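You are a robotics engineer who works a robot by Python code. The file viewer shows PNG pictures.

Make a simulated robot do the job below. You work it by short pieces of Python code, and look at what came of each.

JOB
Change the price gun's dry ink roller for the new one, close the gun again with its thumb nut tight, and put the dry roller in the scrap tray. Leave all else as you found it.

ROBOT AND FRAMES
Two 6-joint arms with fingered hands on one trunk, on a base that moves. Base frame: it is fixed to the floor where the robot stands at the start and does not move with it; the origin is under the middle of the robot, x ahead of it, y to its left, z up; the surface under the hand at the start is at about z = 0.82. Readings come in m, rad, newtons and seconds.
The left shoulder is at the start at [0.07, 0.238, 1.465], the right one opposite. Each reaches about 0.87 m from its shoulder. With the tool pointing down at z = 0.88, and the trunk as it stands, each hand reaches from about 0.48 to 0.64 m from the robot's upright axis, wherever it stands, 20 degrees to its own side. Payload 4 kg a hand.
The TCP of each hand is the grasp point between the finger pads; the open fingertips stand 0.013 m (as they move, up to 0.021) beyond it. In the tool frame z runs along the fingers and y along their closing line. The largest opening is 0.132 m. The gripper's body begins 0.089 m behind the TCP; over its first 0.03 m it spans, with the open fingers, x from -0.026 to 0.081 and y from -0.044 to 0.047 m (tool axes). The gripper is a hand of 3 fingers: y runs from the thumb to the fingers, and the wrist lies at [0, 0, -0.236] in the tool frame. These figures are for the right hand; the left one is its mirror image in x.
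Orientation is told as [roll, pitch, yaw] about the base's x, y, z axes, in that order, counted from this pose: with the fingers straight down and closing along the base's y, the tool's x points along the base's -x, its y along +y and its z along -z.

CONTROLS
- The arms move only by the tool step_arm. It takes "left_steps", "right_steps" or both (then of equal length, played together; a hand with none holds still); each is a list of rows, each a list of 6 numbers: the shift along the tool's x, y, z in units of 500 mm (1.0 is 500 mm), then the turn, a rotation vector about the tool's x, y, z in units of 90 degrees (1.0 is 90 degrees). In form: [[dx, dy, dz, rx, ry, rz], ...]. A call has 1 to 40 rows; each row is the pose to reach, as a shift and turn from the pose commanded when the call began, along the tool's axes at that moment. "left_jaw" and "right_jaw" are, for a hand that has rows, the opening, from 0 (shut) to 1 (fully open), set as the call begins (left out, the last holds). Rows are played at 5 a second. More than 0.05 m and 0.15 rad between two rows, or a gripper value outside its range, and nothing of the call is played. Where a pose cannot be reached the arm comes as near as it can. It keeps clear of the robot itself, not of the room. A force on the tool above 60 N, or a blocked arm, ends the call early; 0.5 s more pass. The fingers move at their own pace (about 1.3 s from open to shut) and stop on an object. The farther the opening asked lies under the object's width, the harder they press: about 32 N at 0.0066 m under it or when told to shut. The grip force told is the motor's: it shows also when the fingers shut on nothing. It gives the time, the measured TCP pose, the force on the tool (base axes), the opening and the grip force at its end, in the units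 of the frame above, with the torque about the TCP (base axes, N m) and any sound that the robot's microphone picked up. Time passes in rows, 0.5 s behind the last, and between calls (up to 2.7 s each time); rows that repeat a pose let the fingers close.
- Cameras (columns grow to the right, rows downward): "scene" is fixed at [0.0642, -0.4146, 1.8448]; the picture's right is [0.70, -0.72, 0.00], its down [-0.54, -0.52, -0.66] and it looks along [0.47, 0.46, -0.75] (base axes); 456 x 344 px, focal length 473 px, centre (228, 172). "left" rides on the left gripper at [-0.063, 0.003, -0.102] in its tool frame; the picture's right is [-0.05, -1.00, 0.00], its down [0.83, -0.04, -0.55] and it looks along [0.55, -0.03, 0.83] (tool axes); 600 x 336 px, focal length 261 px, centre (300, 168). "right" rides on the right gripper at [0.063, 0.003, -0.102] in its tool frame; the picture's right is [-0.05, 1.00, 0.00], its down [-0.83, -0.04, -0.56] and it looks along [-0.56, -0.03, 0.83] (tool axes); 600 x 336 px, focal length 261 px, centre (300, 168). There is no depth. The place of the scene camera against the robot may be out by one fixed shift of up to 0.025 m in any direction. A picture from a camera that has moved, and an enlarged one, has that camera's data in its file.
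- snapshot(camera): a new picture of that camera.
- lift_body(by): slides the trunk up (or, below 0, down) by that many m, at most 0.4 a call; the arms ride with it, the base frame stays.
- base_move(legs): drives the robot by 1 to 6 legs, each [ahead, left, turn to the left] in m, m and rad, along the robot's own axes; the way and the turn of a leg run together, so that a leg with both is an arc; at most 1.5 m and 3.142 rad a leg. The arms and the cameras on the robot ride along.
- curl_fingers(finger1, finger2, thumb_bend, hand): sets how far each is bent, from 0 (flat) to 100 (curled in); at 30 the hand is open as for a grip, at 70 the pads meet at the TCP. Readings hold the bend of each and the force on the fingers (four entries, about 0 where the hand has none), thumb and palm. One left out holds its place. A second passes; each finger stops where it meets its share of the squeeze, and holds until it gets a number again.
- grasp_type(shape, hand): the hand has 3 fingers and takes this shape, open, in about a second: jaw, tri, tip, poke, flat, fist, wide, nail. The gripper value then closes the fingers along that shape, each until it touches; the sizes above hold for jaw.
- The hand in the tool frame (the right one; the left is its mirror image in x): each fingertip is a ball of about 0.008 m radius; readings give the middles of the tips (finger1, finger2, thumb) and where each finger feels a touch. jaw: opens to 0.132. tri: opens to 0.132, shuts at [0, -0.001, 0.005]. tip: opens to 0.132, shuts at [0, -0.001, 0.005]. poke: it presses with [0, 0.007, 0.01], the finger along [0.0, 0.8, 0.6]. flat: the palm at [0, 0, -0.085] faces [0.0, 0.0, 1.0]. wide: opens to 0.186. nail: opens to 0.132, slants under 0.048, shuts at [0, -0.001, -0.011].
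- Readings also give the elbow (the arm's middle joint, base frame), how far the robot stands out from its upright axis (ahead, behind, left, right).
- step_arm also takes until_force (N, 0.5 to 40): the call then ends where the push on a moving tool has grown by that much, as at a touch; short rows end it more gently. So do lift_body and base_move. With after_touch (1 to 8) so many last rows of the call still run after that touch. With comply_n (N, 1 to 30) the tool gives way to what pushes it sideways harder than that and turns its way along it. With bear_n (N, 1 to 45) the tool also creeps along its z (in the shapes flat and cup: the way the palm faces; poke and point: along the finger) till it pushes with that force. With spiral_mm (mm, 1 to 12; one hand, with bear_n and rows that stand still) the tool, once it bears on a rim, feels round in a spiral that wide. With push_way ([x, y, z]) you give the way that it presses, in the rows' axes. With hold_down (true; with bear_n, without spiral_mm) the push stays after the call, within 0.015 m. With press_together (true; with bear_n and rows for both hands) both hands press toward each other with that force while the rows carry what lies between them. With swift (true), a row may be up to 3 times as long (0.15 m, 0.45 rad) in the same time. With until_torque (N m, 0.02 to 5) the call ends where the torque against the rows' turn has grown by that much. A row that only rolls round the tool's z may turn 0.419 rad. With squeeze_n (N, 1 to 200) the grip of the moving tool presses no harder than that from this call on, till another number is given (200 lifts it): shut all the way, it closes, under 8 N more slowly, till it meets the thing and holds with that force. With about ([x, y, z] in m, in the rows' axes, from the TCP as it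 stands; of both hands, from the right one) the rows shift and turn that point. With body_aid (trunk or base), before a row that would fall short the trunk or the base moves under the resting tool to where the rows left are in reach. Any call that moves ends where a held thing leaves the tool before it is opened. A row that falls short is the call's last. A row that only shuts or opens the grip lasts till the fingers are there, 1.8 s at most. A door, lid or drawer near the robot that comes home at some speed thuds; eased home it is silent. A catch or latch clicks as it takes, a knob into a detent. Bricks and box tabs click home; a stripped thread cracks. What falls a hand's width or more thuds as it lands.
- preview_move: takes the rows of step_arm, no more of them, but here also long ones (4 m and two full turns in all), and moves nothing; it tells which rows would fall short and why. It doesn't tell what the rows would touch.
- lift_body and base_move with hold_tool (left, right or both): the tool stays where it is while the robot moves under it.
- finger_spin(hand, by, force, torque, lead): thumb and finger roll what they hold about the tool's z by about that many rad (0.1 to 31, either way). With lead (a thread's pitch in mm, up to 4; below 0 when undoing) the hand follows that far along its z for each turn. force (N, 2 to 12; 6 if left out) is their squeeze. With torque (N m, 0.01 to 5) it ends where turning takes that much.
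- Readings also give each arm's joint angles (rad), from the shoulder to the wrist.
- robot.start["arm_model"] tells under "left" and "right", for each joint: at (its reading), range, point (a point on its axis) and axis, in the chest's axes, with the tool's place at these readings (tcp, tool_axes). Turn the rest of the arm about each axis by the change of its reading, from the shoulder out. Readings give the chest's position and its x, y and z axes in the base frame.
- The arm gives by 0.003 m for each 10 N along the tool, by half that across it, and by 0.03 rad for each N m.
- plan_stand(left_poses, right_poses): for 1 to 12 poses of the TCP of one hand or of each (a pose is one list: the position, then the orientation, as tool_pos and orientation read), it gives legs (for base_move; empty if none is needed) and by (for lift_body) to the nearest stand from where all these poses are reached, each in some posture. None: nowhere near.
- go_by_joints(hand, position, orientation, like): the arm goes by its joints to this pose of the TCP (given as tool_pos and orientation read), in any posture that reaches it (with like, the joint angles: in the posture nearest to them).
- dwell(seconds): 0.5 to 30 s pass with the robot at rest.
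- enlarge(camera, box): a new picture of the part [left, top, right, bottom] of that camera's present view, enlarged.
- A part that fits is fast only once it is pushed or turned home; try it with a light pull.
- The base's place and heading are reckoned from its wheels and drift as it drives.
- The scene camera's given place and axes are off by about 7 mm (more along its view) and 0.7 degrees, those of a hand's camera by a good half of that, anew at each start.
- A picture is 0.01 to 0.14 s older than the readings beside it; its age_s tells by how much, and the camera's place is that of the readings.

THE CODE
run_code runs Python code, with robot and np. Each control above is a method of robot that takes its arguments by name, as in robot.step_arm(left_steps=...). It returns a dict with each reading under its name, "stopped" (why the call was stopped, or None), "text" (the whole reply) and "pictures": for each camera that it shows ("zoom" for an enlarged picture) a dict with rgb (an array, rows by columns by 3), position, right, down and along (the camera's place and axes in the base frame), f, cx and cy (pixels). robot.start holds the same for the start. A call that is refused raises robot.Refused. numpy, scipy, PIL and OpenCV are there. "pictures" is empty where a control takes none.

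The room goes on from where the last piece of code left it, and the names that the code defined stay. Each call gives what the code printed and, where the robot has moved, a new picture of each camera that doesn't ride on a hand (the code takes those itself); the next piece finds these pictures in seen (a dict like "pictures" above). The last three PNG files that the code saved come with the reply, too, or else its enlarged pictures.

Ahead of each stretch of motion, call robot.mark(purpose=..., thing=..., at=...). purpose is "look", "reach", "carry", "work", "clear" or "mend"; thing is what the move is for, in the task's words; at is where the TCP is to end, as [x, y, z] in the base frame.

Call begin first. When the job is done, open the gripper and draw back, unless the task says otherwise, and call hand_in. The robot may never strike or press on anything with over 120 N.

Request:
begin()

```text
The code runs in /workdir/runs/start0.
time: 0.0
left_tool_pos: [0.4678, 0.2229, 1.0083]
left_orientation: [0.0, 0.002, 0.001]
left_ft_force: [-0.3, -0.6, 0.4]
left_ft_torque: [-0.02, 0.01, -0.02]
left_width: 0.1319
left_grip_force: 0.1
left_shape: jaw
left_bend: [30.0, 30.0, 30.0]
left_finger forces: [0.1, 0.0, 0.0, 0.0, 0.0, 0.1]
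left_fingertips: [[-0.0121, 0.0735, 0.0049], [0.0117, 0.0747, 0.0039], [0.0003, -0.0745, 0.0042]]
left_joint angles: [0.192, -0.051, 0.0, 1.763, -0.054, -1.953, 1.56]
left_elbow: [0.1589, 0.2206, 1.1553]
right_tool_pos: [0.587, -0.1749, 1.0921]
right_orientation: [-0.002, 0.0, 0.001]
right_ft_force: [0.0, -0.3, 0.0]
right_ft_torque: [0.02, 0.01, 0.02]
right_width: 0.1319
right_grip_force: 0.0
right_shape: jaw
right_bend: [30.0, 30.0, 30.0]
right_finger forces: [0.0, 0.0, 0.0, 0.0, 0.0, 0.0]
right_fingertips: [[0.0124, 0.0746, 0.0048], [-0.0123, 0.0738, 0.0046], [-0.0001, -0.0749, 0.0039]]
right_joint angles: [0.642, -0.148, 0.0, 1.346, -0.129, -1.988, -1.534]
right_elbow: [0.2848, -0.189, 1.2281]
trunk travel left (down, up): [-0.91, 0.03]
robot x, y, heading: [0.001, -0.0005, 0.0]
stands out: [0.627, 0.235, 0.306, 0.3]
chest position: [0.0045, 0.0003, 1.4646]
chest axes: [[1.0, 0.0, -0.0027], [0.0, 1.0, -0.0002], [0.0027, 0.0002, 1.0]]
at 0 s; pictures: scene
```

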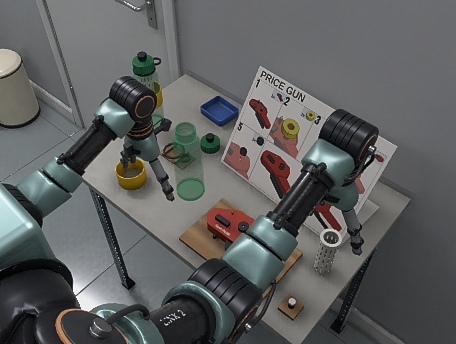

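```python
from PIL import Image
import json
print(robot.start.keys())
print(robot.start['arm_model'])
def save(p,name,scale=1):
    im=Image.fromarray(np.asarray(p['rgb']).astype(np.uint8))
    if scale!=1: im=im.resize((int(im.width*scale),int(im.height*scale)),Image.LANCZOS)
    im.save(name)
    return im
P={}
for c in ['scene','left','right']:
    r=robot.snapshot(camera=c)
    p=r['pictures'][c]; P[c+'0']=p
    print(c,{k:v for k,v in p.items() if k!='rgb'})
    save(p,c+'0.png',2)
```

```text
dict_keys(['stopped', 'text', 'time', 'left_tool_pos', 'left_orientation', 'left_ft_force', 'left_ft_torque', 'left_width', 'left_grip_force', 'left_shape', 'left_bend', 'left_finger forces', 'left_fingertips', 'left_joint angles', 'left_elbow', 'right_tool_pos', 'right_orientation', 'right_ft_force', 'right_ft_torque', 'right_width', 'right_grip_force', 'right_shape', 'right_bend', 'right_finger forces', 'right_fingertips', 'right_joint angles', 'right_elbow', 'trunk travel left (down, up)', 'robot x, y, heading', 'stands out', 'chest position', 'chest axes', 'pictures', 'arm_model'])
{'left': {'at': [0.19164, -0.05131, 0.0, 1.76366, -0.05428, -1.95337, 1.56015], 'range': [[-1.15192, 2.96706], [-0.40143, 2.56563], [0.0, 0.0], [0.03491, 2.51327], [-2.86234, 2.86234], [-2.00713, 2.00713], [-3.00197, 3.00197]], 'point': [[0.066, 0.1676, 0.0006], [0.066, 0.2374, 0.0007], [0.0845, 0.2325, -0.0936], [0.1572, 0.2211, -0.3076], [0.262, 0.2205, -0.2972], [0.4606, 0.2226, -0.2163], [0.4608, 0.2226, -0.2713]], 'axis': [[0.0, -1.0, -0.0002], [0.9812, 0.0, 0.1932], [0.0, 0.0, 0.0], [-0.0099, -0.9987, 0.0501], [-0.926, -0.0098, -0.3774], [0.0106, -0.9999, -0.0001], [-0.0044, -0.0002, 1.0]], 'slides': [False, False, False, False, False, False, False], 'tcp': [0.4616, 0.2227, -0.4526], 'tool_axes':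 [[-1.0, 0.0, -0.0044], [0.0, 1.0, 0.0002], [0.0044, 0.0002, -1.0]]}, 'right': {'at': [0.6428, -0.148, 0.0, 1.34478, -0.12968, -1.98793, -1.53467], 'range': [[-1.15192, 2.96706], [-0.40143, 2.56563], [0.0, 0.0], [0.03491, 2.51327], [-2.86234, 2.86234], [-2.00713, 2.00713], [-3.00197, 3.00197]], 'point': [[0.066, -0.1681, 0.0006], [0.066, -0.2379, 0.0006], [0.1232, -0.2237, -0.0754], [0.2806, -0.1906, -0.2347], [0.3846, -0.183, -0.2204], [0.5802, -0.1759, -0.1326], [0.5805, -0.1759, -0.1876]], 'axis': [[0.0, -1.0, -0.0002], [-0.7988, 0.0001, -0.6016], [0.0, 0.0, 0.0], [0.0887, -0.989, -0.118], [0.9118, 0.033, 0.4093], [0.0361, -0.9993, 0.0001], [0.0045, 0.0001, -1.0]], 'slides': [False, False, False, False, False, False, False], 'tcp': [0.5813, -0.1759, -0.369], 'tool_axes': [[-1.0, -0.0001, -0.0045], [-0.0001, 1.0, 0.0001], [0.0045, 0.0001, -1.0]]}}
scene {'position': array([ 0.0642, -0.4146,  1.8448]), 'right': array([ 0.6971, -0.717 ,  0.    ]), 'down': array([-0.5384, -0.5234, -0.6604]), 'along': array([ 0.4735,  0.4604, -0.7509]), 'f': 472.6, 'cx': 228.0, 'cy': 172.0, 'age_s': 0.093}
left {'position': array([0.5295, 0.2254, 1.1111]), 'right': array([ 0.053 , -0.9986,  0.0028]), 'down': array([-0.8299, -0.0425,  0.5563]), 'along': array([-0.5553, -0.0318, -0.831 ]), 'f': 261.2, 'cx': 300.0, 'cy': 168.0, 'age_s': 0.04}
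right {'position': array([ 0.5246, -0.1712,  1.194 ]), 'right': array([ 0.052 ,  0.9987, -0.0015]), 'down': array([ 0.8311, -0.0424,  0.5545]), 'along': array([ 0.5537, -0.03  , -0.8322]), 'f': 261.2, 'cx': 300.0, 'cy': 168.0, 'age_s': 0.044}
at 0 s; pictures: scene0.png, left0.png, right0.png
```

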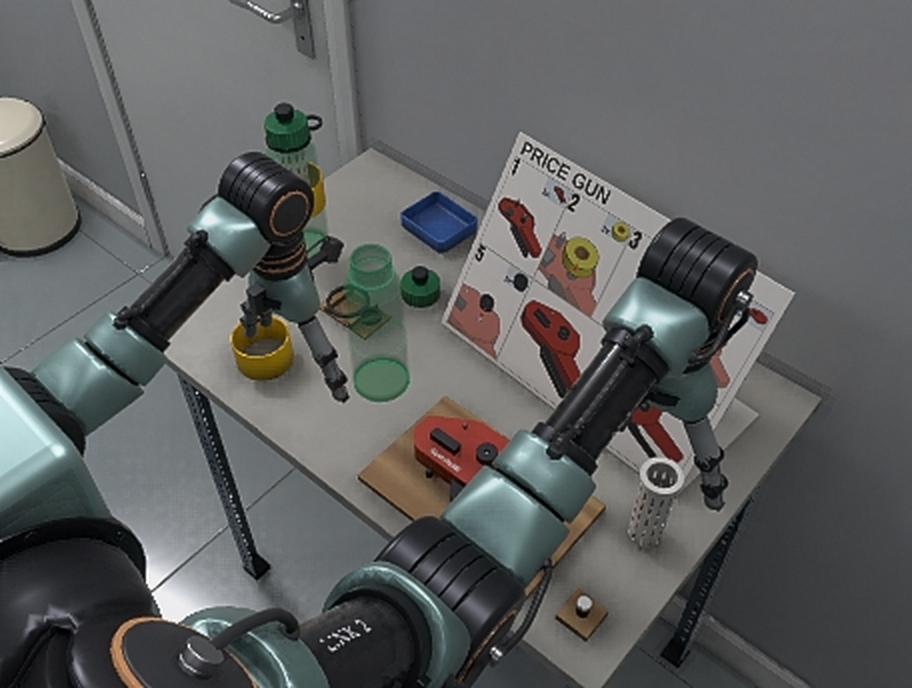

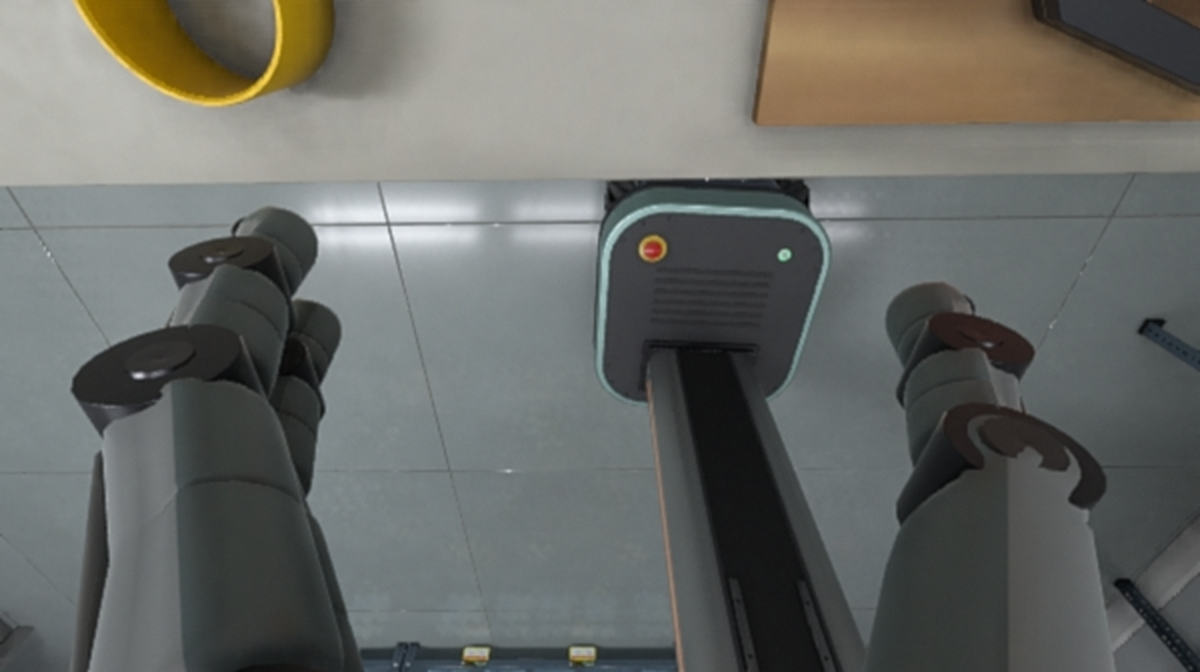

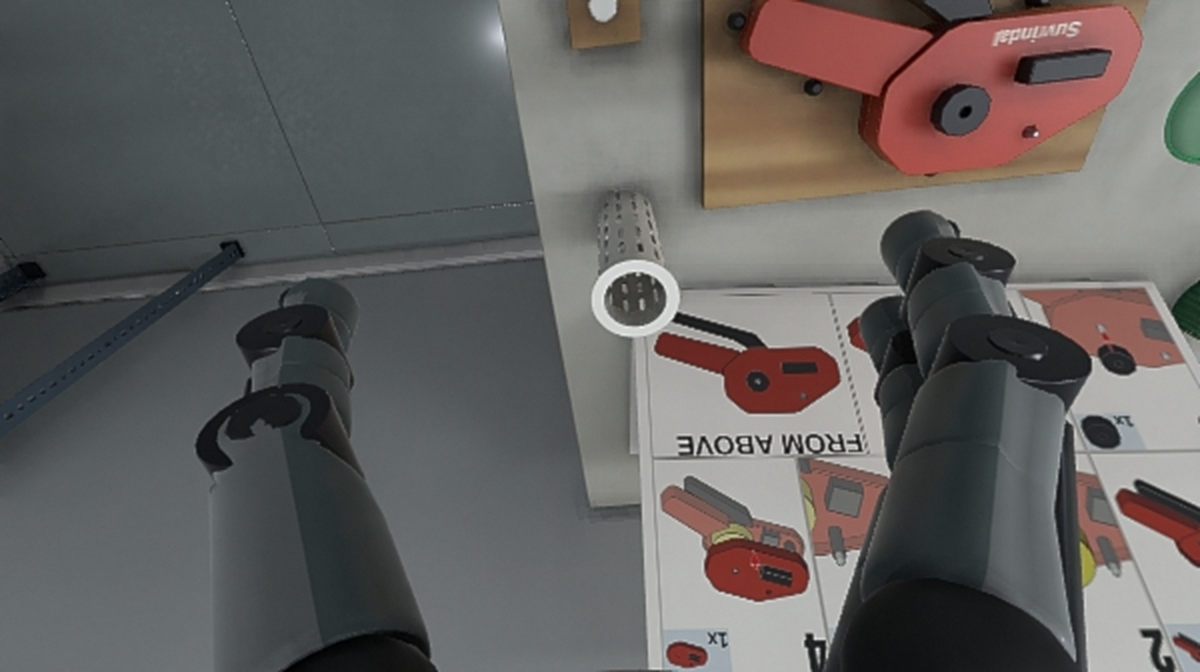

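```python
def zoom(cam,box,name=None,rot=False):
    r=robot.enlarge(camera=cam,box=box)
    p=r['pictures']['zoom']
    if name:
        im=Image.fromarray(np.asarray(p['rgb']).astype(np.uint8))
        if rot: im=im.rotate(180)
        im.save(name)
    return p
p=zoom('scene',[215,60,335,190],'z1.png'); print(p['rgb'].shape,{k:v for k,v in p.items() if k!='rgb'})
p=zoom('right',[310,130,600,336],'z2.png',True); print(p['rgb'].shape)
p=zoom('right',[340,0,600,120],'z3.png',True); print(p['rgb'].shape)
```

```text
(344, 456, 3) {'position': array([ 0.0642, -0.4146,  1.8448]), 'right': array([ 0.6971, -0.717 ,  0.    ]), 'down': array([-0.5384, -0.5234, -0.6604]), 'along': array([ 0.4735,  0.4604, -0.7509]), 'f': 1250.5, 'cx': 103.6, 'cy': 296.4, 'age_s': 0.093}
(336, 600, 3)
(336, 600, 3)
at 0 s; pictures: z1.png, z2.png, z3.png
```

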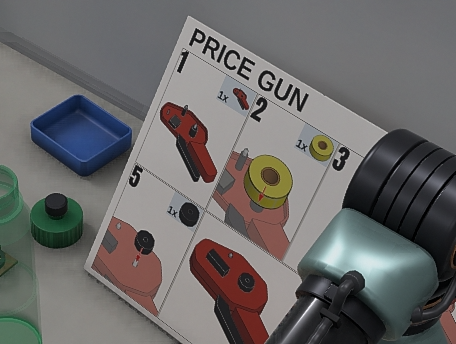

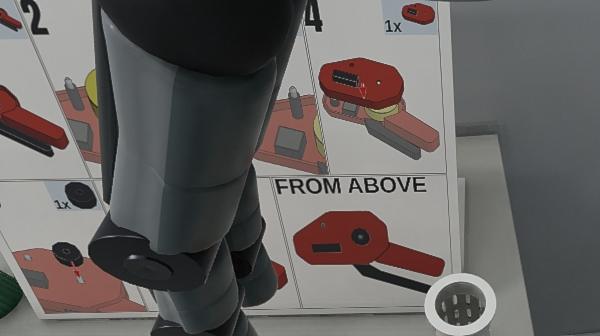

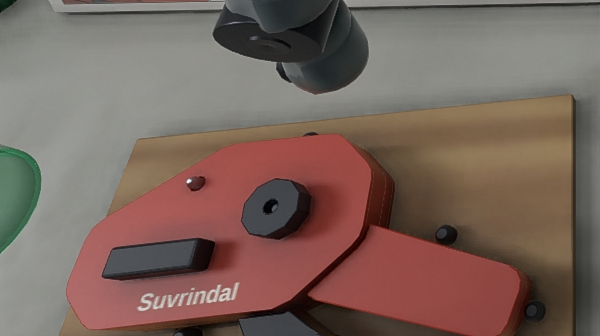

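```python
def zs(cam,box,name,rot=False,scale=2):
    p=zoom(cam,box)
    im=Image.fromarray(np.asarray(p['rgb']).astype(np.uint8))
    if rot: im=im.rotate(180)
    im=im.resize((im.width*scale,im.height*scale),Image.LANCZOS); im.save(name)
    return p
zs('scene',[240,75,316,145],'z1.png')
zs('right',[320,225,450,336],'z2.png',True)
zs('scene',[200,195,310,330],'z3.png')
```

```text
at 0 s; pictures: z1.png, z2.png, z3.png
```

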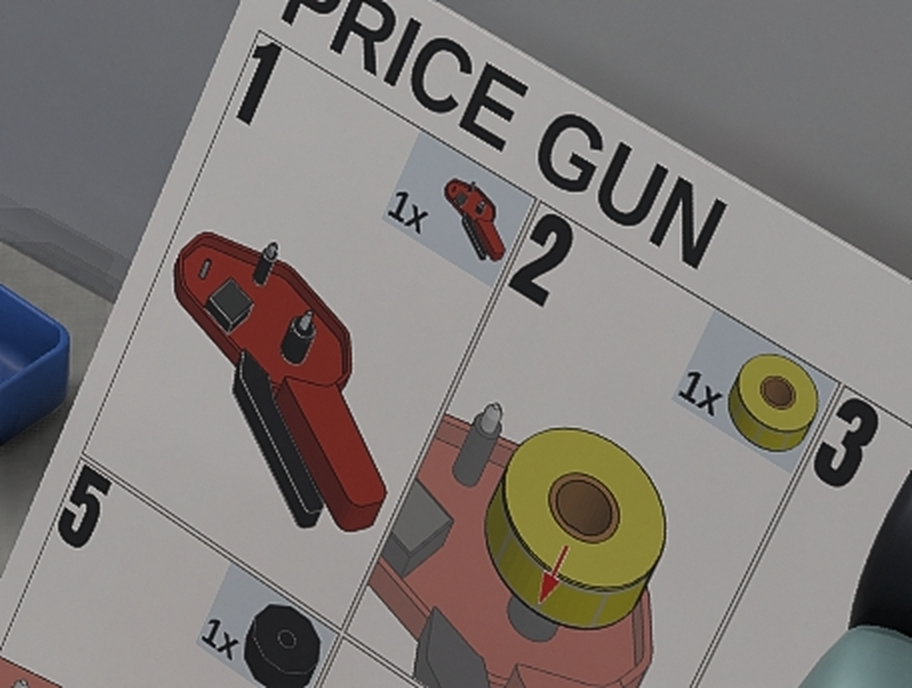

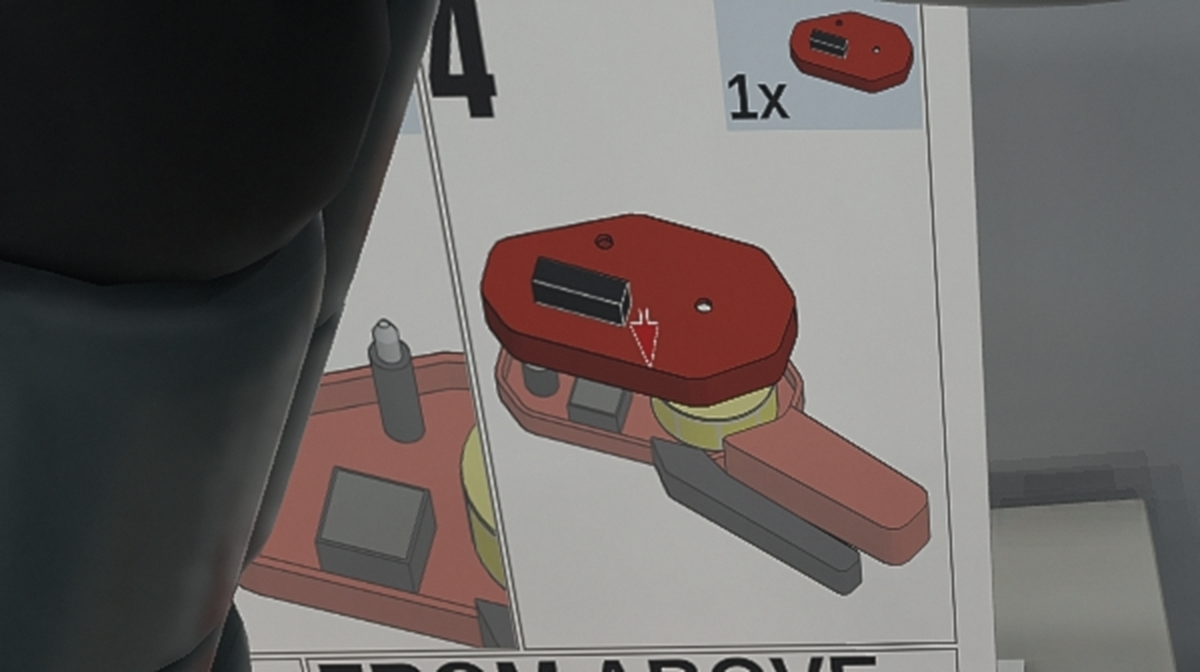

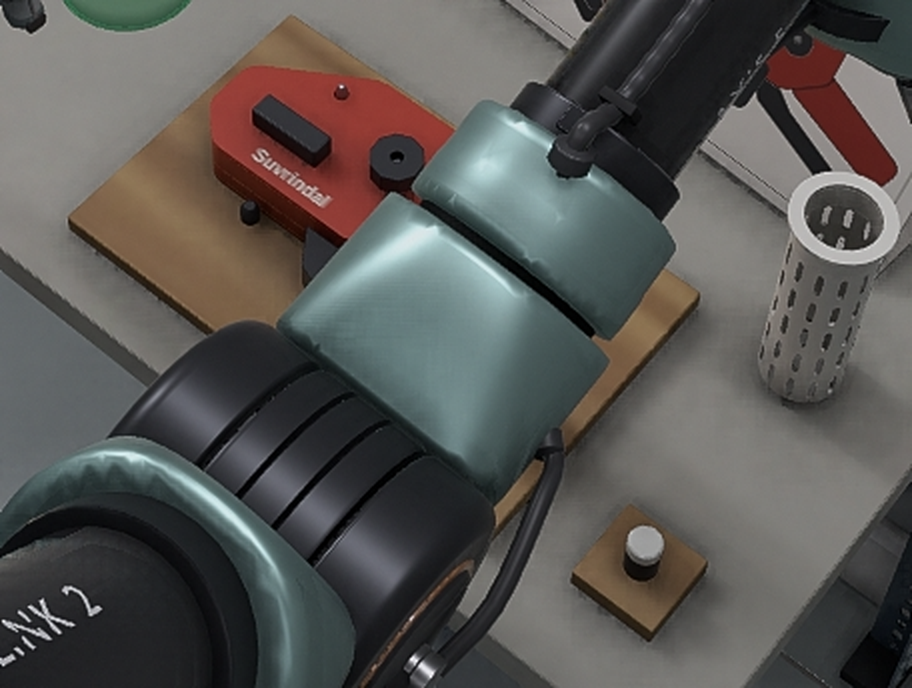

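```python
zs('scene',[185,85,261,142],'z1.png')
zs('scene',[262,280,322,326],'z2.png')
zs('scene',[90,40,240,210],'z3.png')
```

```text
at 0 s; pictures: z1.png, z2.png, z3.png
```

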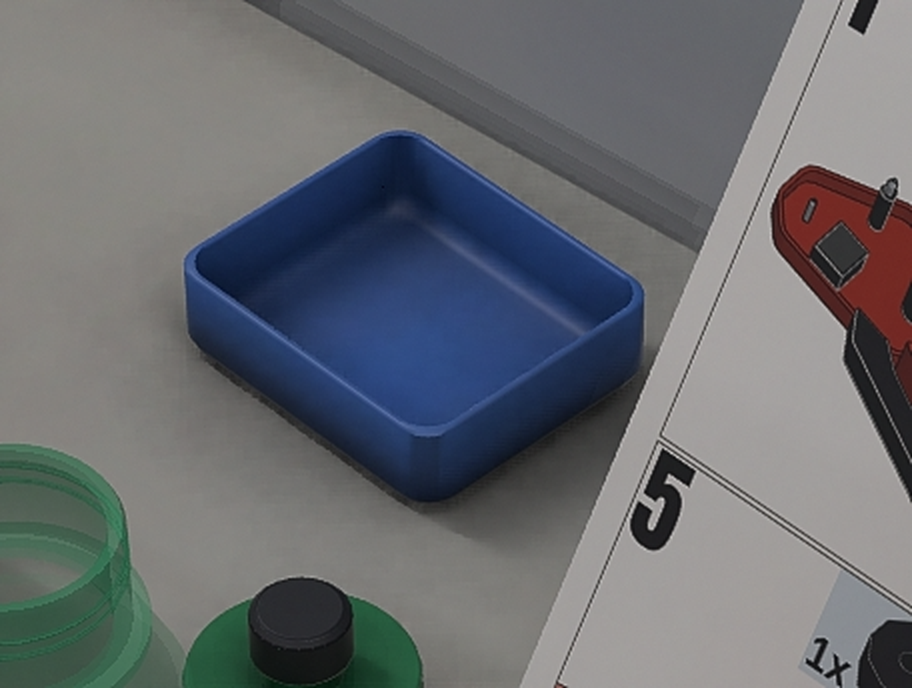

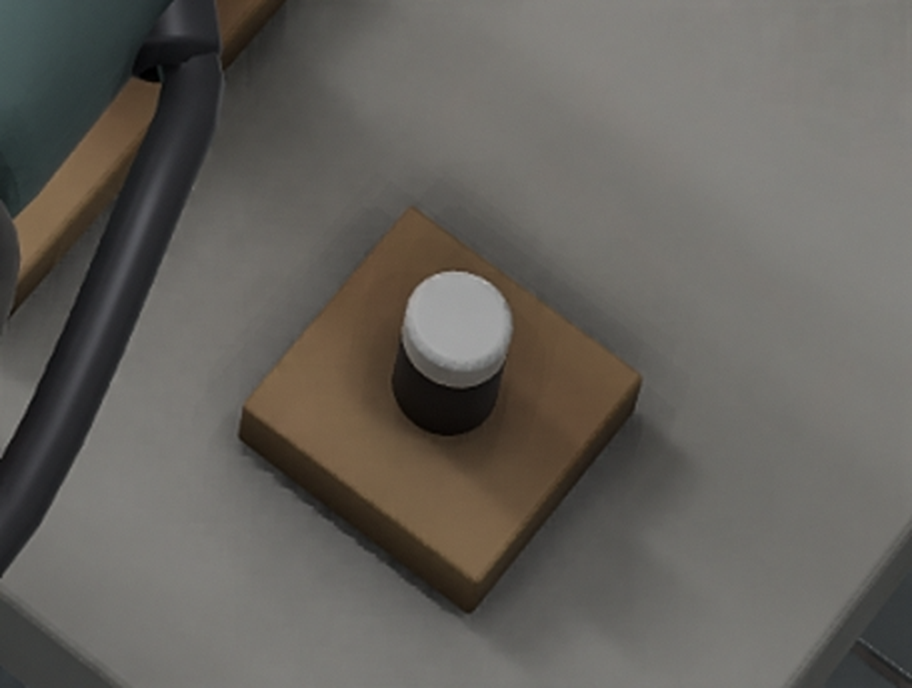

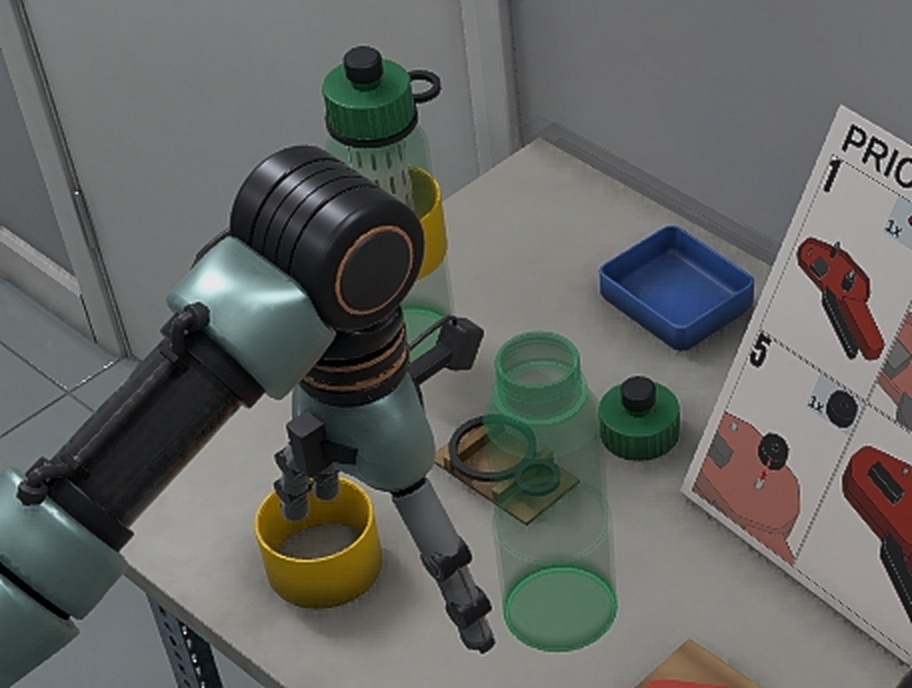

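```python
def ray(p,u,v):
    d=np.array(p['along'])+(u-p['cx'])/p['f']*np.array(p['right'])+(v-p['cy'])/p['f']*np.array(p['down'])
    return np.array(p['position']),d/np.linalg.norm(d)
def onz(p,u,v,z):
    o,d=ray(p,u,v); return o+d*(z-o[2])/d[2]
def tri(*rays):
    A=np.zeros((3,3));b=np.zeros(3)
    for o,d in rays:
        M=np.eye(3)-np.outer(d,d);A+=M;b+=M@o
    x=np.linalg.solve(A,b)
    return x,[float(np.linalg.norm((np.eye(3)-np.outer(d,d))@(x-o))) for o,d in rays]
def proj(p,X):
    q=np.array(X)-np.array(p['position'])
    z=q@p['along']; return np.array([p['cx']+p['f']*(q@p['right'])/z,p['cy']+p['f']*(q@p['down'])/z])
np.set_printoptions(precision=4,suppress=True)
A=zs('scene',[200,195,276,252],'z1.png'); P['s_gun0']=A
B=zs('right',[440,0,590,100],'z2.png'); P['r_gun0']=B
C=zs('right',[260,0,380,110],'z3.png'); P['r_rol0']=C
```

```text
at 0 s; pictures: z1.png, z2.png, z3.png
```

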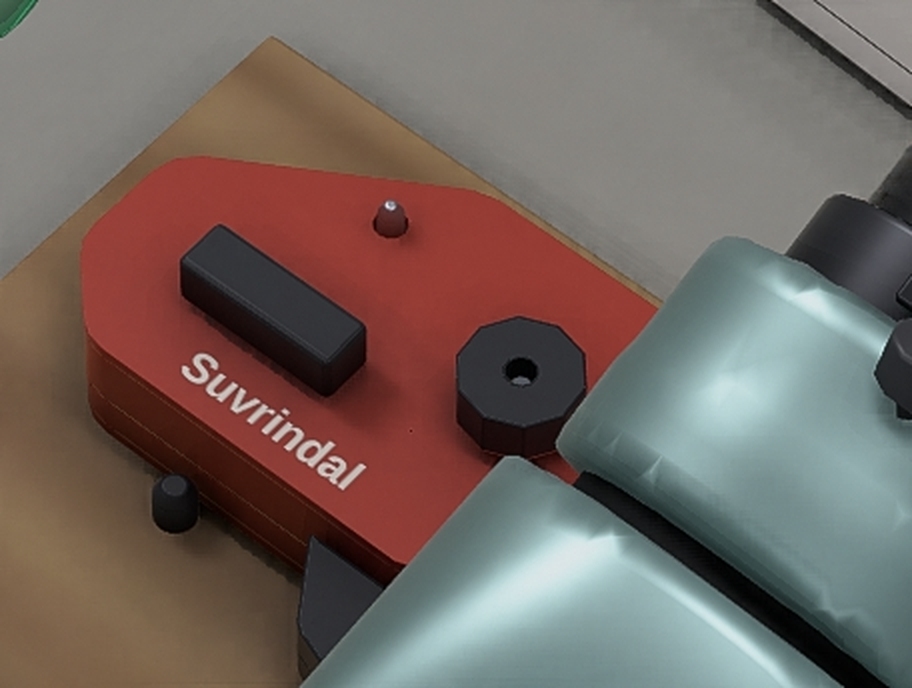

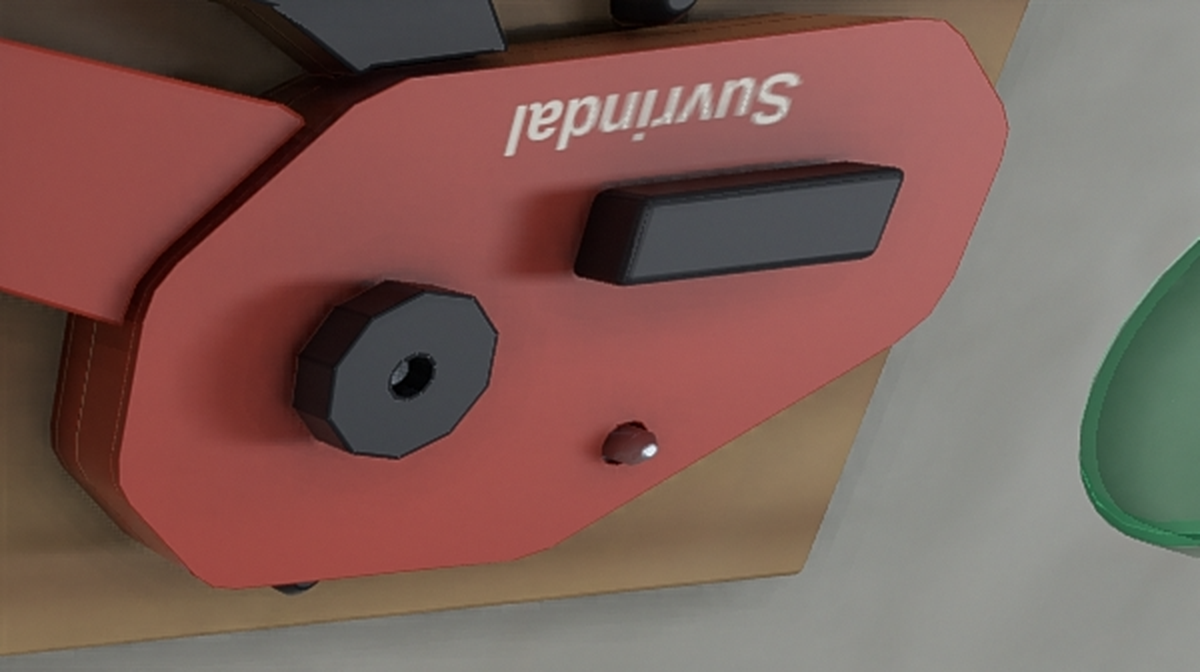

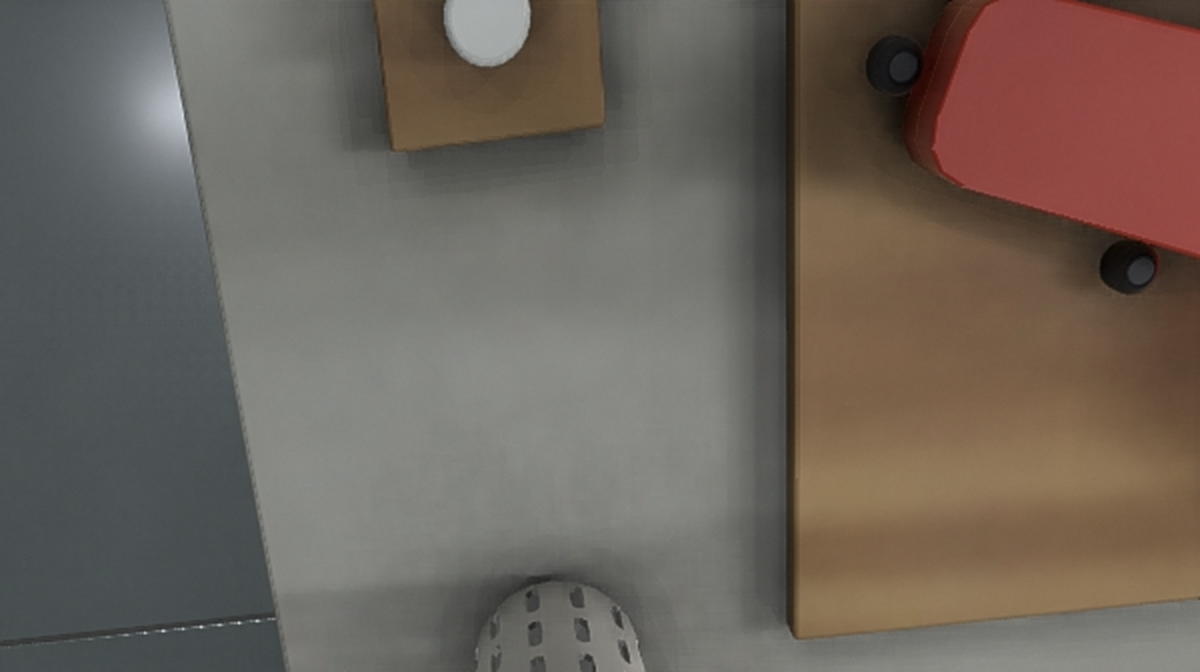

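```python
def R2(p,u,v): return ray(p,(u)/2,(v)/2)   # from 2x saved picture
pairs={'nut':((520,371),(412,375)),'pin':((390,205),(650,450)),'h_far_left':((220,226),(875,254)),'h_near_left':((181,262),(902,172)),
'h_near_right':((327,364),(645,203)),'h_far_right':((366,325),(625,282)),'board_farleft':((272,37),(803,571))}
for k,(a,b) in pairs.items():
    print(k,*tri(R2(A,*a),R2(B,*b)))
S=P['scene0'];Rr=P['right0'];L=P['left0']
print('roller top',tri(R2(S,583,601),R2(C,487,18)))
print('infuser top',tri(R2(S,662,474),R2(Rr,636,297)))
print('board near-left corner',tri(R2(S,359,477),R2(L,757,124)))
print('board far right',tri(R2(S,605,508),R2(Rr,704,207)))
for n,uv,z in [('tray',(438,228),0.82),('green bottle base',(381,380),0.82),('yellow',(263,360),0.82),('cap',(420,295),0.82),('sheet bl',(443,322),0.82),('table near left',(163,352),0.82),('table far left',(371,148),0.82),('table far right',(822,397),0.82),('table right',(600,688),0.82),('table near',(573,688),0.82),('infuser',(645,535),0.82),('block',(582,618),0.82),('bottle2',(305,240),0.82),('stand',(358,316),0.82)]:
    print(n,onz(S,uv[0]/2,uv[1]/2,z))
```

```text
nut [0.5993 0.052  0.8363] [0.005734971564102518, 0.005734971564102644]
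pin [0.6146 0.104  0.8339] [0.006468927908792738, 0.006468927908792933]
h_far_left [0.5799 0.1225 0.8432] [0.006923704375639505, 0.0069237043756395]
h_near_left [0.5675 0.1225 0.8417] [0.006651772478072809, 0.006651772478072867]
h_near_right [0.5714 0.0828 0.8376] [0.006152008089402914, 0.006152008089403076]
h_far_right [0.5838 0.0827 0.8398] [0.006235902668767063, 0.006235902668766853]
board_farleft [0.65   0.1745 0.8004] [0.007099552602715443, 0.00709955260271551]
roller top (array([ 0.5333, -0.1691,  0.8091]), [0.001479958145756352, 0.0014799581457564143])
infuser top (array([ 0.6842, -0.1561,  0.9049]), [0.0038740918606090715, 0.003874091860609214])
board near-left corner (array([0.4673, 0.1419, 0.8174]), [0.007122135486536288, 0.007122135486536268])
board far right (array([ 0.6964, -0.0845,  0.7289]), [0.0007967189590797869, 0.0007967189590797855])
tray [0.8694 0.4089 0.82  ]
green bottle base [0.5893 0.2422 0.82  ]
yellow [0.4973 0.3895 0.82  ]
cap [0.7432 0.3216 0.82  ]
sheet bl [0.728  0.2576 0.82  ]
table near left [0.4067 0.5042 0.82  ]
table far left [0.9363 0.6427 0.82  ]
table far right [ 0.9919 -0.2151  0.82  ]
table right [ 0.4609 -0.2485  0.82  ]
table near [ 0.4404 -0.2273  0.82  ]
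infuser [ 0.6484 -0.1698  0.82  ]
block [ 0.5105 -0.1829  0.82  ]
bottle2 [0.7009 0.5411 0.82  ]
stand [0.6488 0.3564 0.82  ]
at 0 s; pictures: none, as the robot has not moved
```

```python
from PIL import ImageDraw
from scipy.spatial.transform import Rotation as Rot
R0=np.diag([-1.,1,-1])
def Rm(o): return Rot.from_euler('xyz',o).as_matrix()@R0
st=robot.start
def tips(st,h): return np.array(st[h+'_tool_pos'])+np.array(st[h+'_fingertips'])@Rm(st[h+'_orientation']).T
def marks(p,pts,name,scale=2,rot=False,rad=None):
    im=Image.fromarray(np.asarray(p['rgb']).astype(np.uint8)); im=im.resize((im.width*scale,im.height*scale),Image.LANCZOS)
    d=ImageDraw.Draw(im)
    for X in pts:
        u,v=proj(p,X)*scale
        d.line([u-6,v,u+6,v],fill=(0,255,0));d.line([u,v-6,u,v+6],fill=(0,255,0))
        if rad:
            r=rad*p['f']*scale/((np.array(X)-p['position'])@p['along']); d.ellipse([u-r,v-r,u+r,v+r],outline=(0,255,255))
    if rot: im=im.rotate(180)
    im.save(name)
Z1=zoom('scene',[115,145,191,205]); marks(Z1,tips(st,'left'),'z1.png',rad=0.008)
Z2=zoom('scene',[320,210,396,267]); marks(Z2,tips(st,'right'),'z2.png',rad=0.008)
marks(Rr,tips(st,'right'),'z3.png',rad=0.008)
```

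```text
at 0 s; pictures: z1.png, z2.png, z3.png
```

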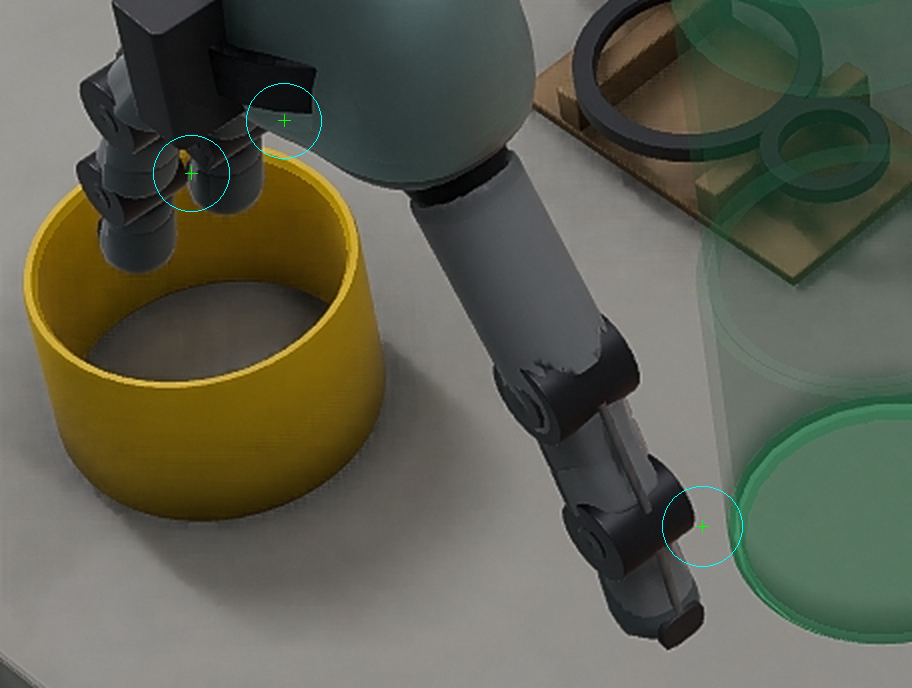

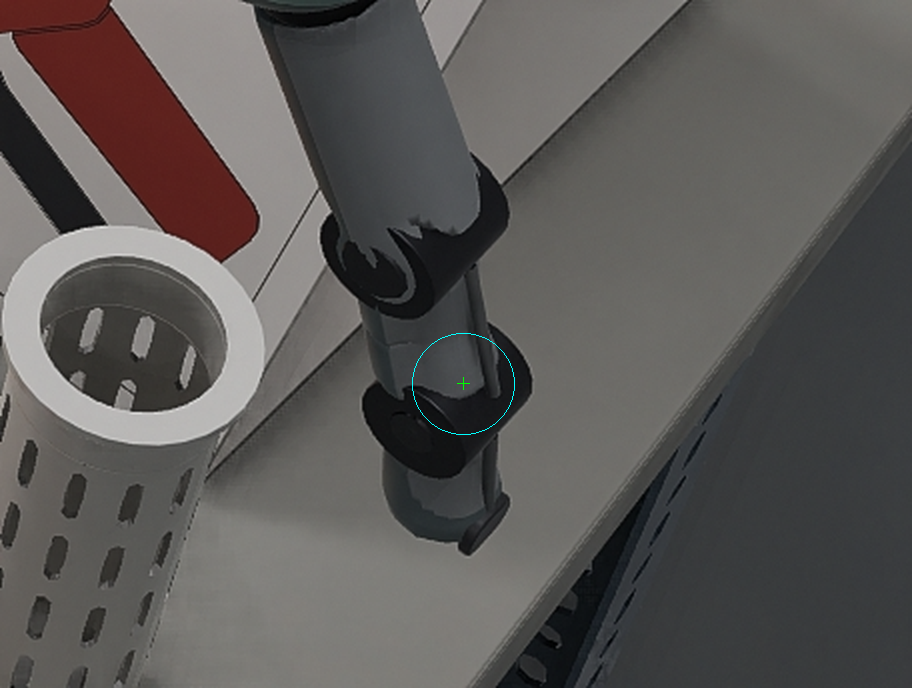

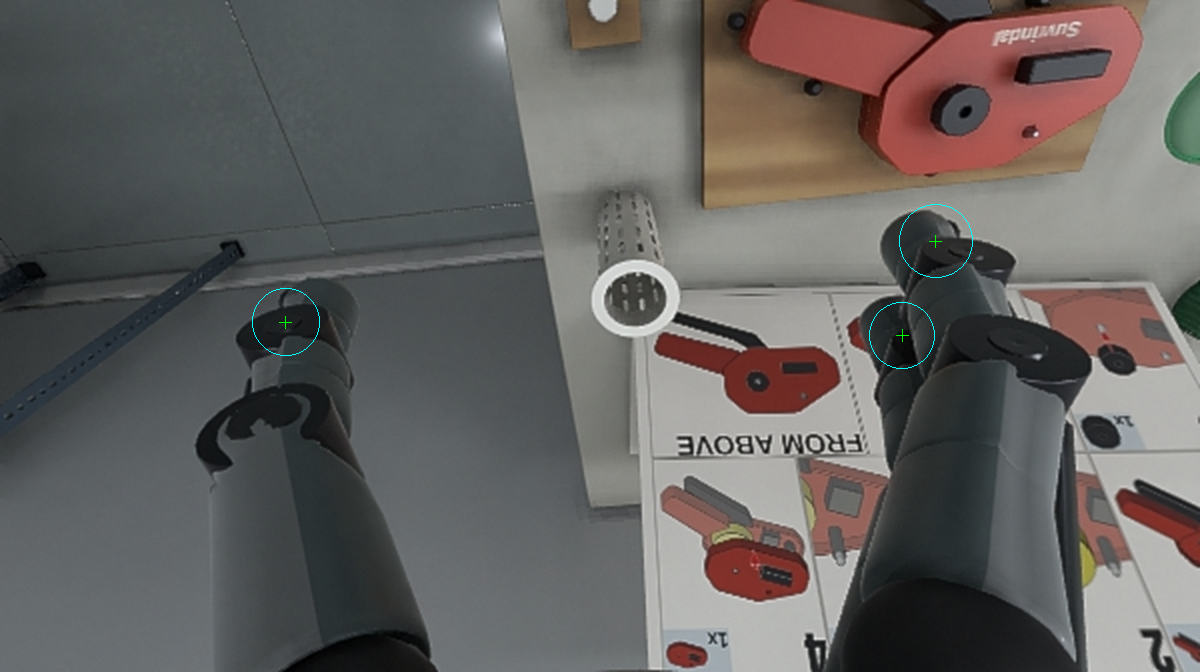

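```python
def outline(p,X,r,n=48):
    o=np.array(p['position']);d=np.array(X)-o;D=np.linalg.norm(d);d/=D
    a=np.cross(d,[0.3,0.2,1]);a/=np.linalg.norm(a);b=np.cross(d,a)
    s=r/D;c=np.sqrt(1-s*s)
    return np.array([proj(p,o+c*d+s*(np.cos(t)*a+np.sin(t)*b)) for t in np.linspace(0,2*np.pi,n)])
def show(p,name,pts=[],balls=[],lines=[],scale=2,rot=False,gamma=1.0):
    a=np.asarray(p['rgb']).astype(float)
    if gamma!=1: a=255*(a/255)**gamma
    im=Image.fromarray(a.astype(np.uint8)); im=im.resize((im.width*scale,im.height*scale),Image.LANCZOS)
    d=ImageDraw.Draw(im)
    for X in pts:
        u,v=proj(p,X)*scale
        d.line([u-6,v,u+6,v],fill=(0,255,0));d.line([u,v-6,u,v+6],fill=(0,255,0))
    for X in balls:
        d.line([tuple(q*scale) for q in outline(p,X,0.008)],fill=(0,255,255))
    for l in lines:
        d.line([tuple(proj(p,q)*scale) for q in l],fill=(255,255,0))
    if rot: im=im.rotate(180)
    im.save(name)
ZR1=zoom('right',[100,125,220,195]); show(ZR1,'z1.png',balls=tips(st,'right'),gamma=0.6)
ZR2=zoom('right',[390,95,540,185]); show(ZR2,'z2.png',balls=tips(st,'right'),gamma=0.6)
show(L,'z3.png',balls=tips(st,'left'),gamma=0.7)
```

```text
at 0 s; pictures: z1.png, z2.png, z3.png
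```

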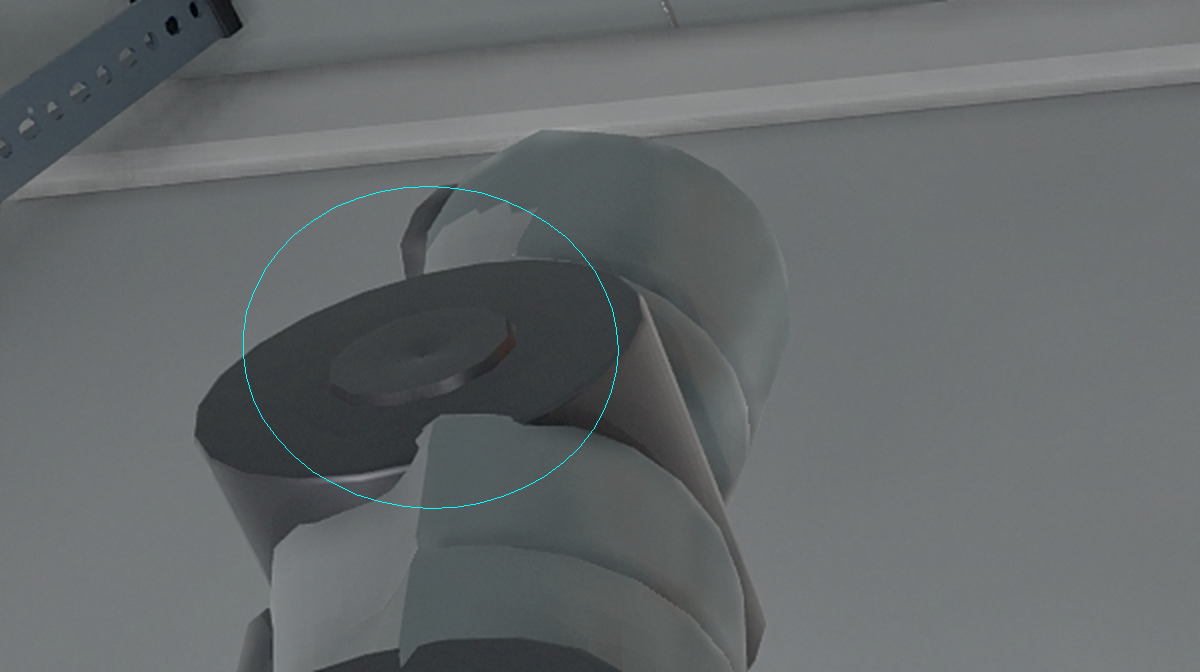

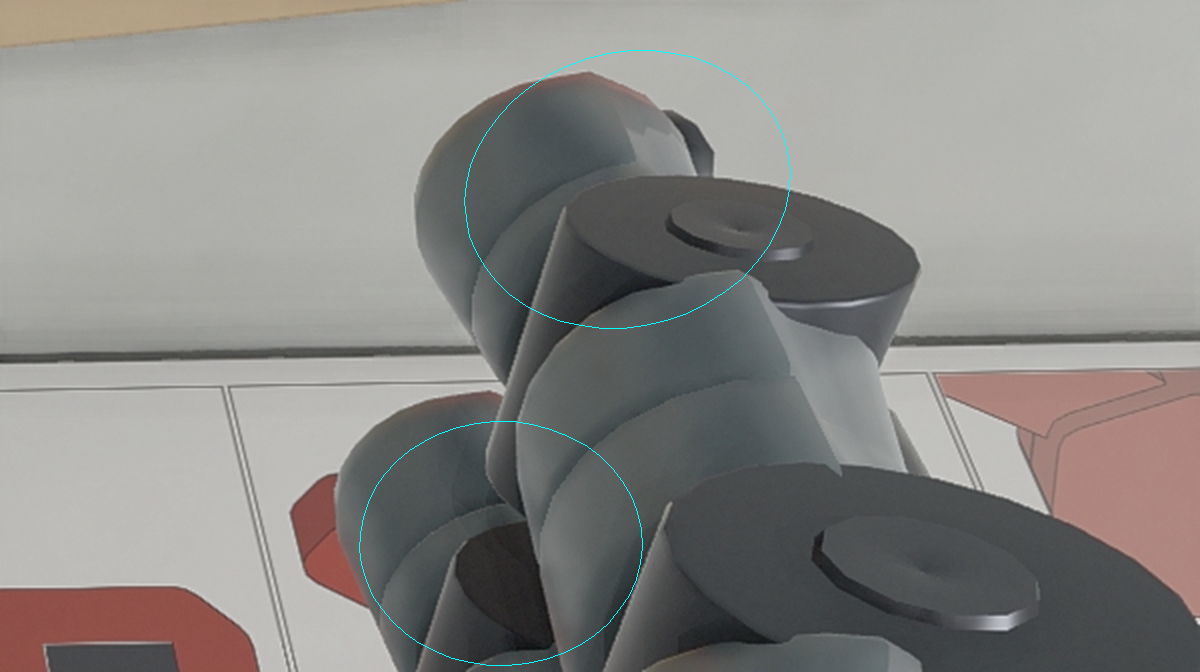

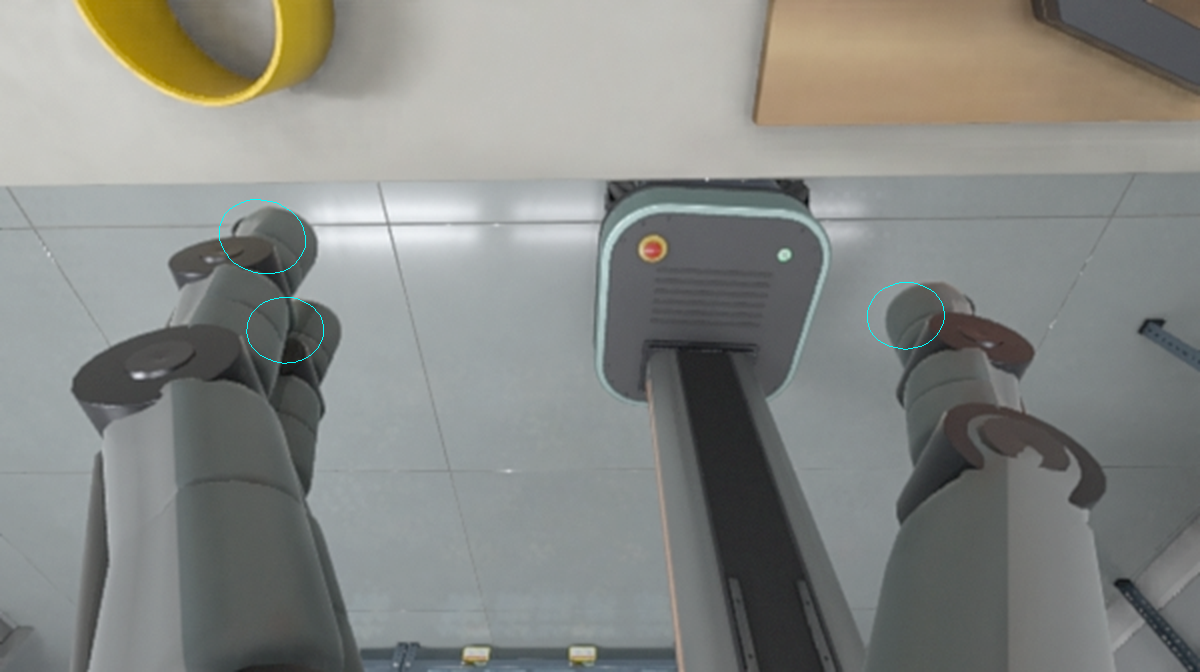

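```python
from scipy.optimize import least_squares
def corr(p,c):
    M=np.array([p['right'],p['down'],p['along']]).T
    U,_,Vt=np.linalg.svd(M);M=U@Vt
    M2=M@Rot.from_rotvec(c[3:6]).as_matrix()
    q=dict(p);q['position']=np.array(p['position'])+M@c[:3];q['right'],q['down'],q['along']=M2.T
    return q
def nomtips(st,h):
    s=1 if h=='right' else -1
    return np.array(st[h+'_tool_pos'])+np.array([[s*0.012,0.0741,0.0046],[-s*0.012,0.0741,0.0046],[0,-0.0747,0.004]])@Rm(st[h+'_orientation']).T
tr,tl=nomtips(st,'right'),nomtips(st,'left')
# obs: (cam, picture, (u,v) in 2x px, point name or xyz, sigma in m at the point)
OBS=[('right',ZR1,(618,281),tr[2],.0007),('right',ZR2,(565,202),tr[0],.0007),('right',ZR2,(466,505),tr[1],.0007),
('left',L,(275,244),tl[0],.001),('left',L,(303,334),tl[1],.001),('left',L,(923,316),tl[2],.001),
('scene',Z1,(139,237),tl[1],.001),('scene',Z1,(226,178),tl[0],.001),('scene',Z1,(645,597),tl[2],.001),('scene',Z2,(434,492),tr[2],.001)]
for k,(a,b) in pairs.items():
    s=.0004 if k in('nut','pin','board_farleft') else .001
    OBS+=[('scene',A,a,k,s),('right',B,b,k,s)]
OBS+=[('scene',S,(583,601),'roller',.001),('right',C,(487,18),'roller',.0005),('scene',Z2,(133,335),'infuser',.0005),('right',Rr,(636,297),'infuser',.001),
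('scene',S,(359,477),'board_nl',.001),('left',L,(757,124),'board_nl',.001),('scene',S,(605,508),'board_fr',.001),('right',C,(798,638),'board_fr',.0005)]
CAL={c:np.zeros(6) for c in['scene','right','left']}
PTS={}
def ba(extra=None,verbose=True):
    names=sorted({o[3] for o in OBS if isinstance(o[3],str)})
    cams=['scene','right','left']
    x0=np.concatenate([CAL[c] for c in cams]+[PTS.get(n,np.array([.58,.05,.84])) for n in names])
    sig={'scene':np.array([.016,.016,.02,.01,.01,.01]),'right':np.array([.004,.004,.007,.006,.006,.006]),'left':np.array([.004,.004,.007,.006,.006,.006])}
    def f(x):
        cal={c:x[6*i:6*i+6] for i,c in enumerate(cams)}
        pts={n:x[18+3*i:21+3*i] for i,n in enumerate(names)}
        r=[]
        for c,p,uv,X,s in OBS:
            q=corr(p,cal[c]);X=pts[X] if isinstance(X,str) else X
            z=(X-q['position'])@q['along']
            r+=list((proj(q,X)-np.array(uv)/2)*z/q['f']/s)
        for c in cams: r+=list(cal[c]/sig[c])
        if extra: r+=list(extra(pts))
        return np.array(r)
    s=least_squares(f,x0,x_scale=0.01)
    cov=np.sqrt(np.diag(np.linalg.inv(s.jac.T@s.jac)))
    for i,c in enumerate(cams): CAL[c]=s.x[6*i:6*i+6]
    for i,n in enumerate(names): PTS[n]=s.x[18+3*i:21+3*i]
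    if verbose:
        for i,c in enumerate(cams): print(c,CAL[c],cov[6*i:6*i+6])
        for i,n in enumerate(names): print(n,PTS[n],cov[18+3*i:21+3*i])
        print('cost',s.cost,len(OBS)); 
        for i,o in enumerate(OBS):
            if np.abs(s.fun[2*i:2*i+2]).max()>2: print('  big',i,o[0],o[2],o[3],s.fun[2*i:2*i+2])
def ex(p):
    b=[p[k][2] for k in('board_nl','board_fr','board_farleft')]
    h=[p[k][2] for k in('h_far_left','h_near_left','h_near_right','h_far_right')]
    return list((b-np.mean(b))/.0003)+list((h-np.mean(h))/.0003)
ba(ex)
```

```text
scene [ 0.0122 -0.0089  0.018   0.004  -0.0034 -0.0035] [0.0059 0.0054 0.0028 0.0051 0.0054 0.0028]
right [-0.0031  0.0028 -0.0104 -0.0002 -0.0009 -0.0008] [0.0008 0.0008 0.0007 0.0047 0.0039 0.0026]
left [-0.0032 -0.0007  0.0006  0.0013 -0.001   0.0021] [0.0011 0.0009 0.001  0.0053 0.0055 0.0048]
board_farleft [0.6457 0.1598 0.8303] [0.0016 0.0014 0.0021]
board_fr [ 0.6605 -0.1049  0.8302] [0.0016 0.0009 0.0021]
board_nl [0.4762 0.1453 0.8303] [0.0011 0.0011 0.0021]
h_far_left [0.5765 0.1056 0.8771] [0.0015 0.0016 0.0024]
h_far_right [0.5792 0.0658 0.8771] [0.0015 0.0014 0.0024]
h_near_left [0.5643 0.1045 0.8771] [0.0014 0.0016 0.0024]
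h_near_right [0.567  0.0645 0.8771] [0.0014 0.0014 0.0024]
infuser [ 0.6626 -0.1631  0.958 ] [0.0035 0.0013 0.0056]
nut [0.5917 0.0334 0.88  ] [0.0013 0.0012 0.0023]
pin [0.6091 0.0874 0.8695] [0.0014 0.0014 0.0023]
roller [ 0.5293 -0.1736  0.8634] [0.0012 0.0008 0.0032]
cost 11.90656988215047 32
at 0 s; pictures: none, as the robot has not moved
```

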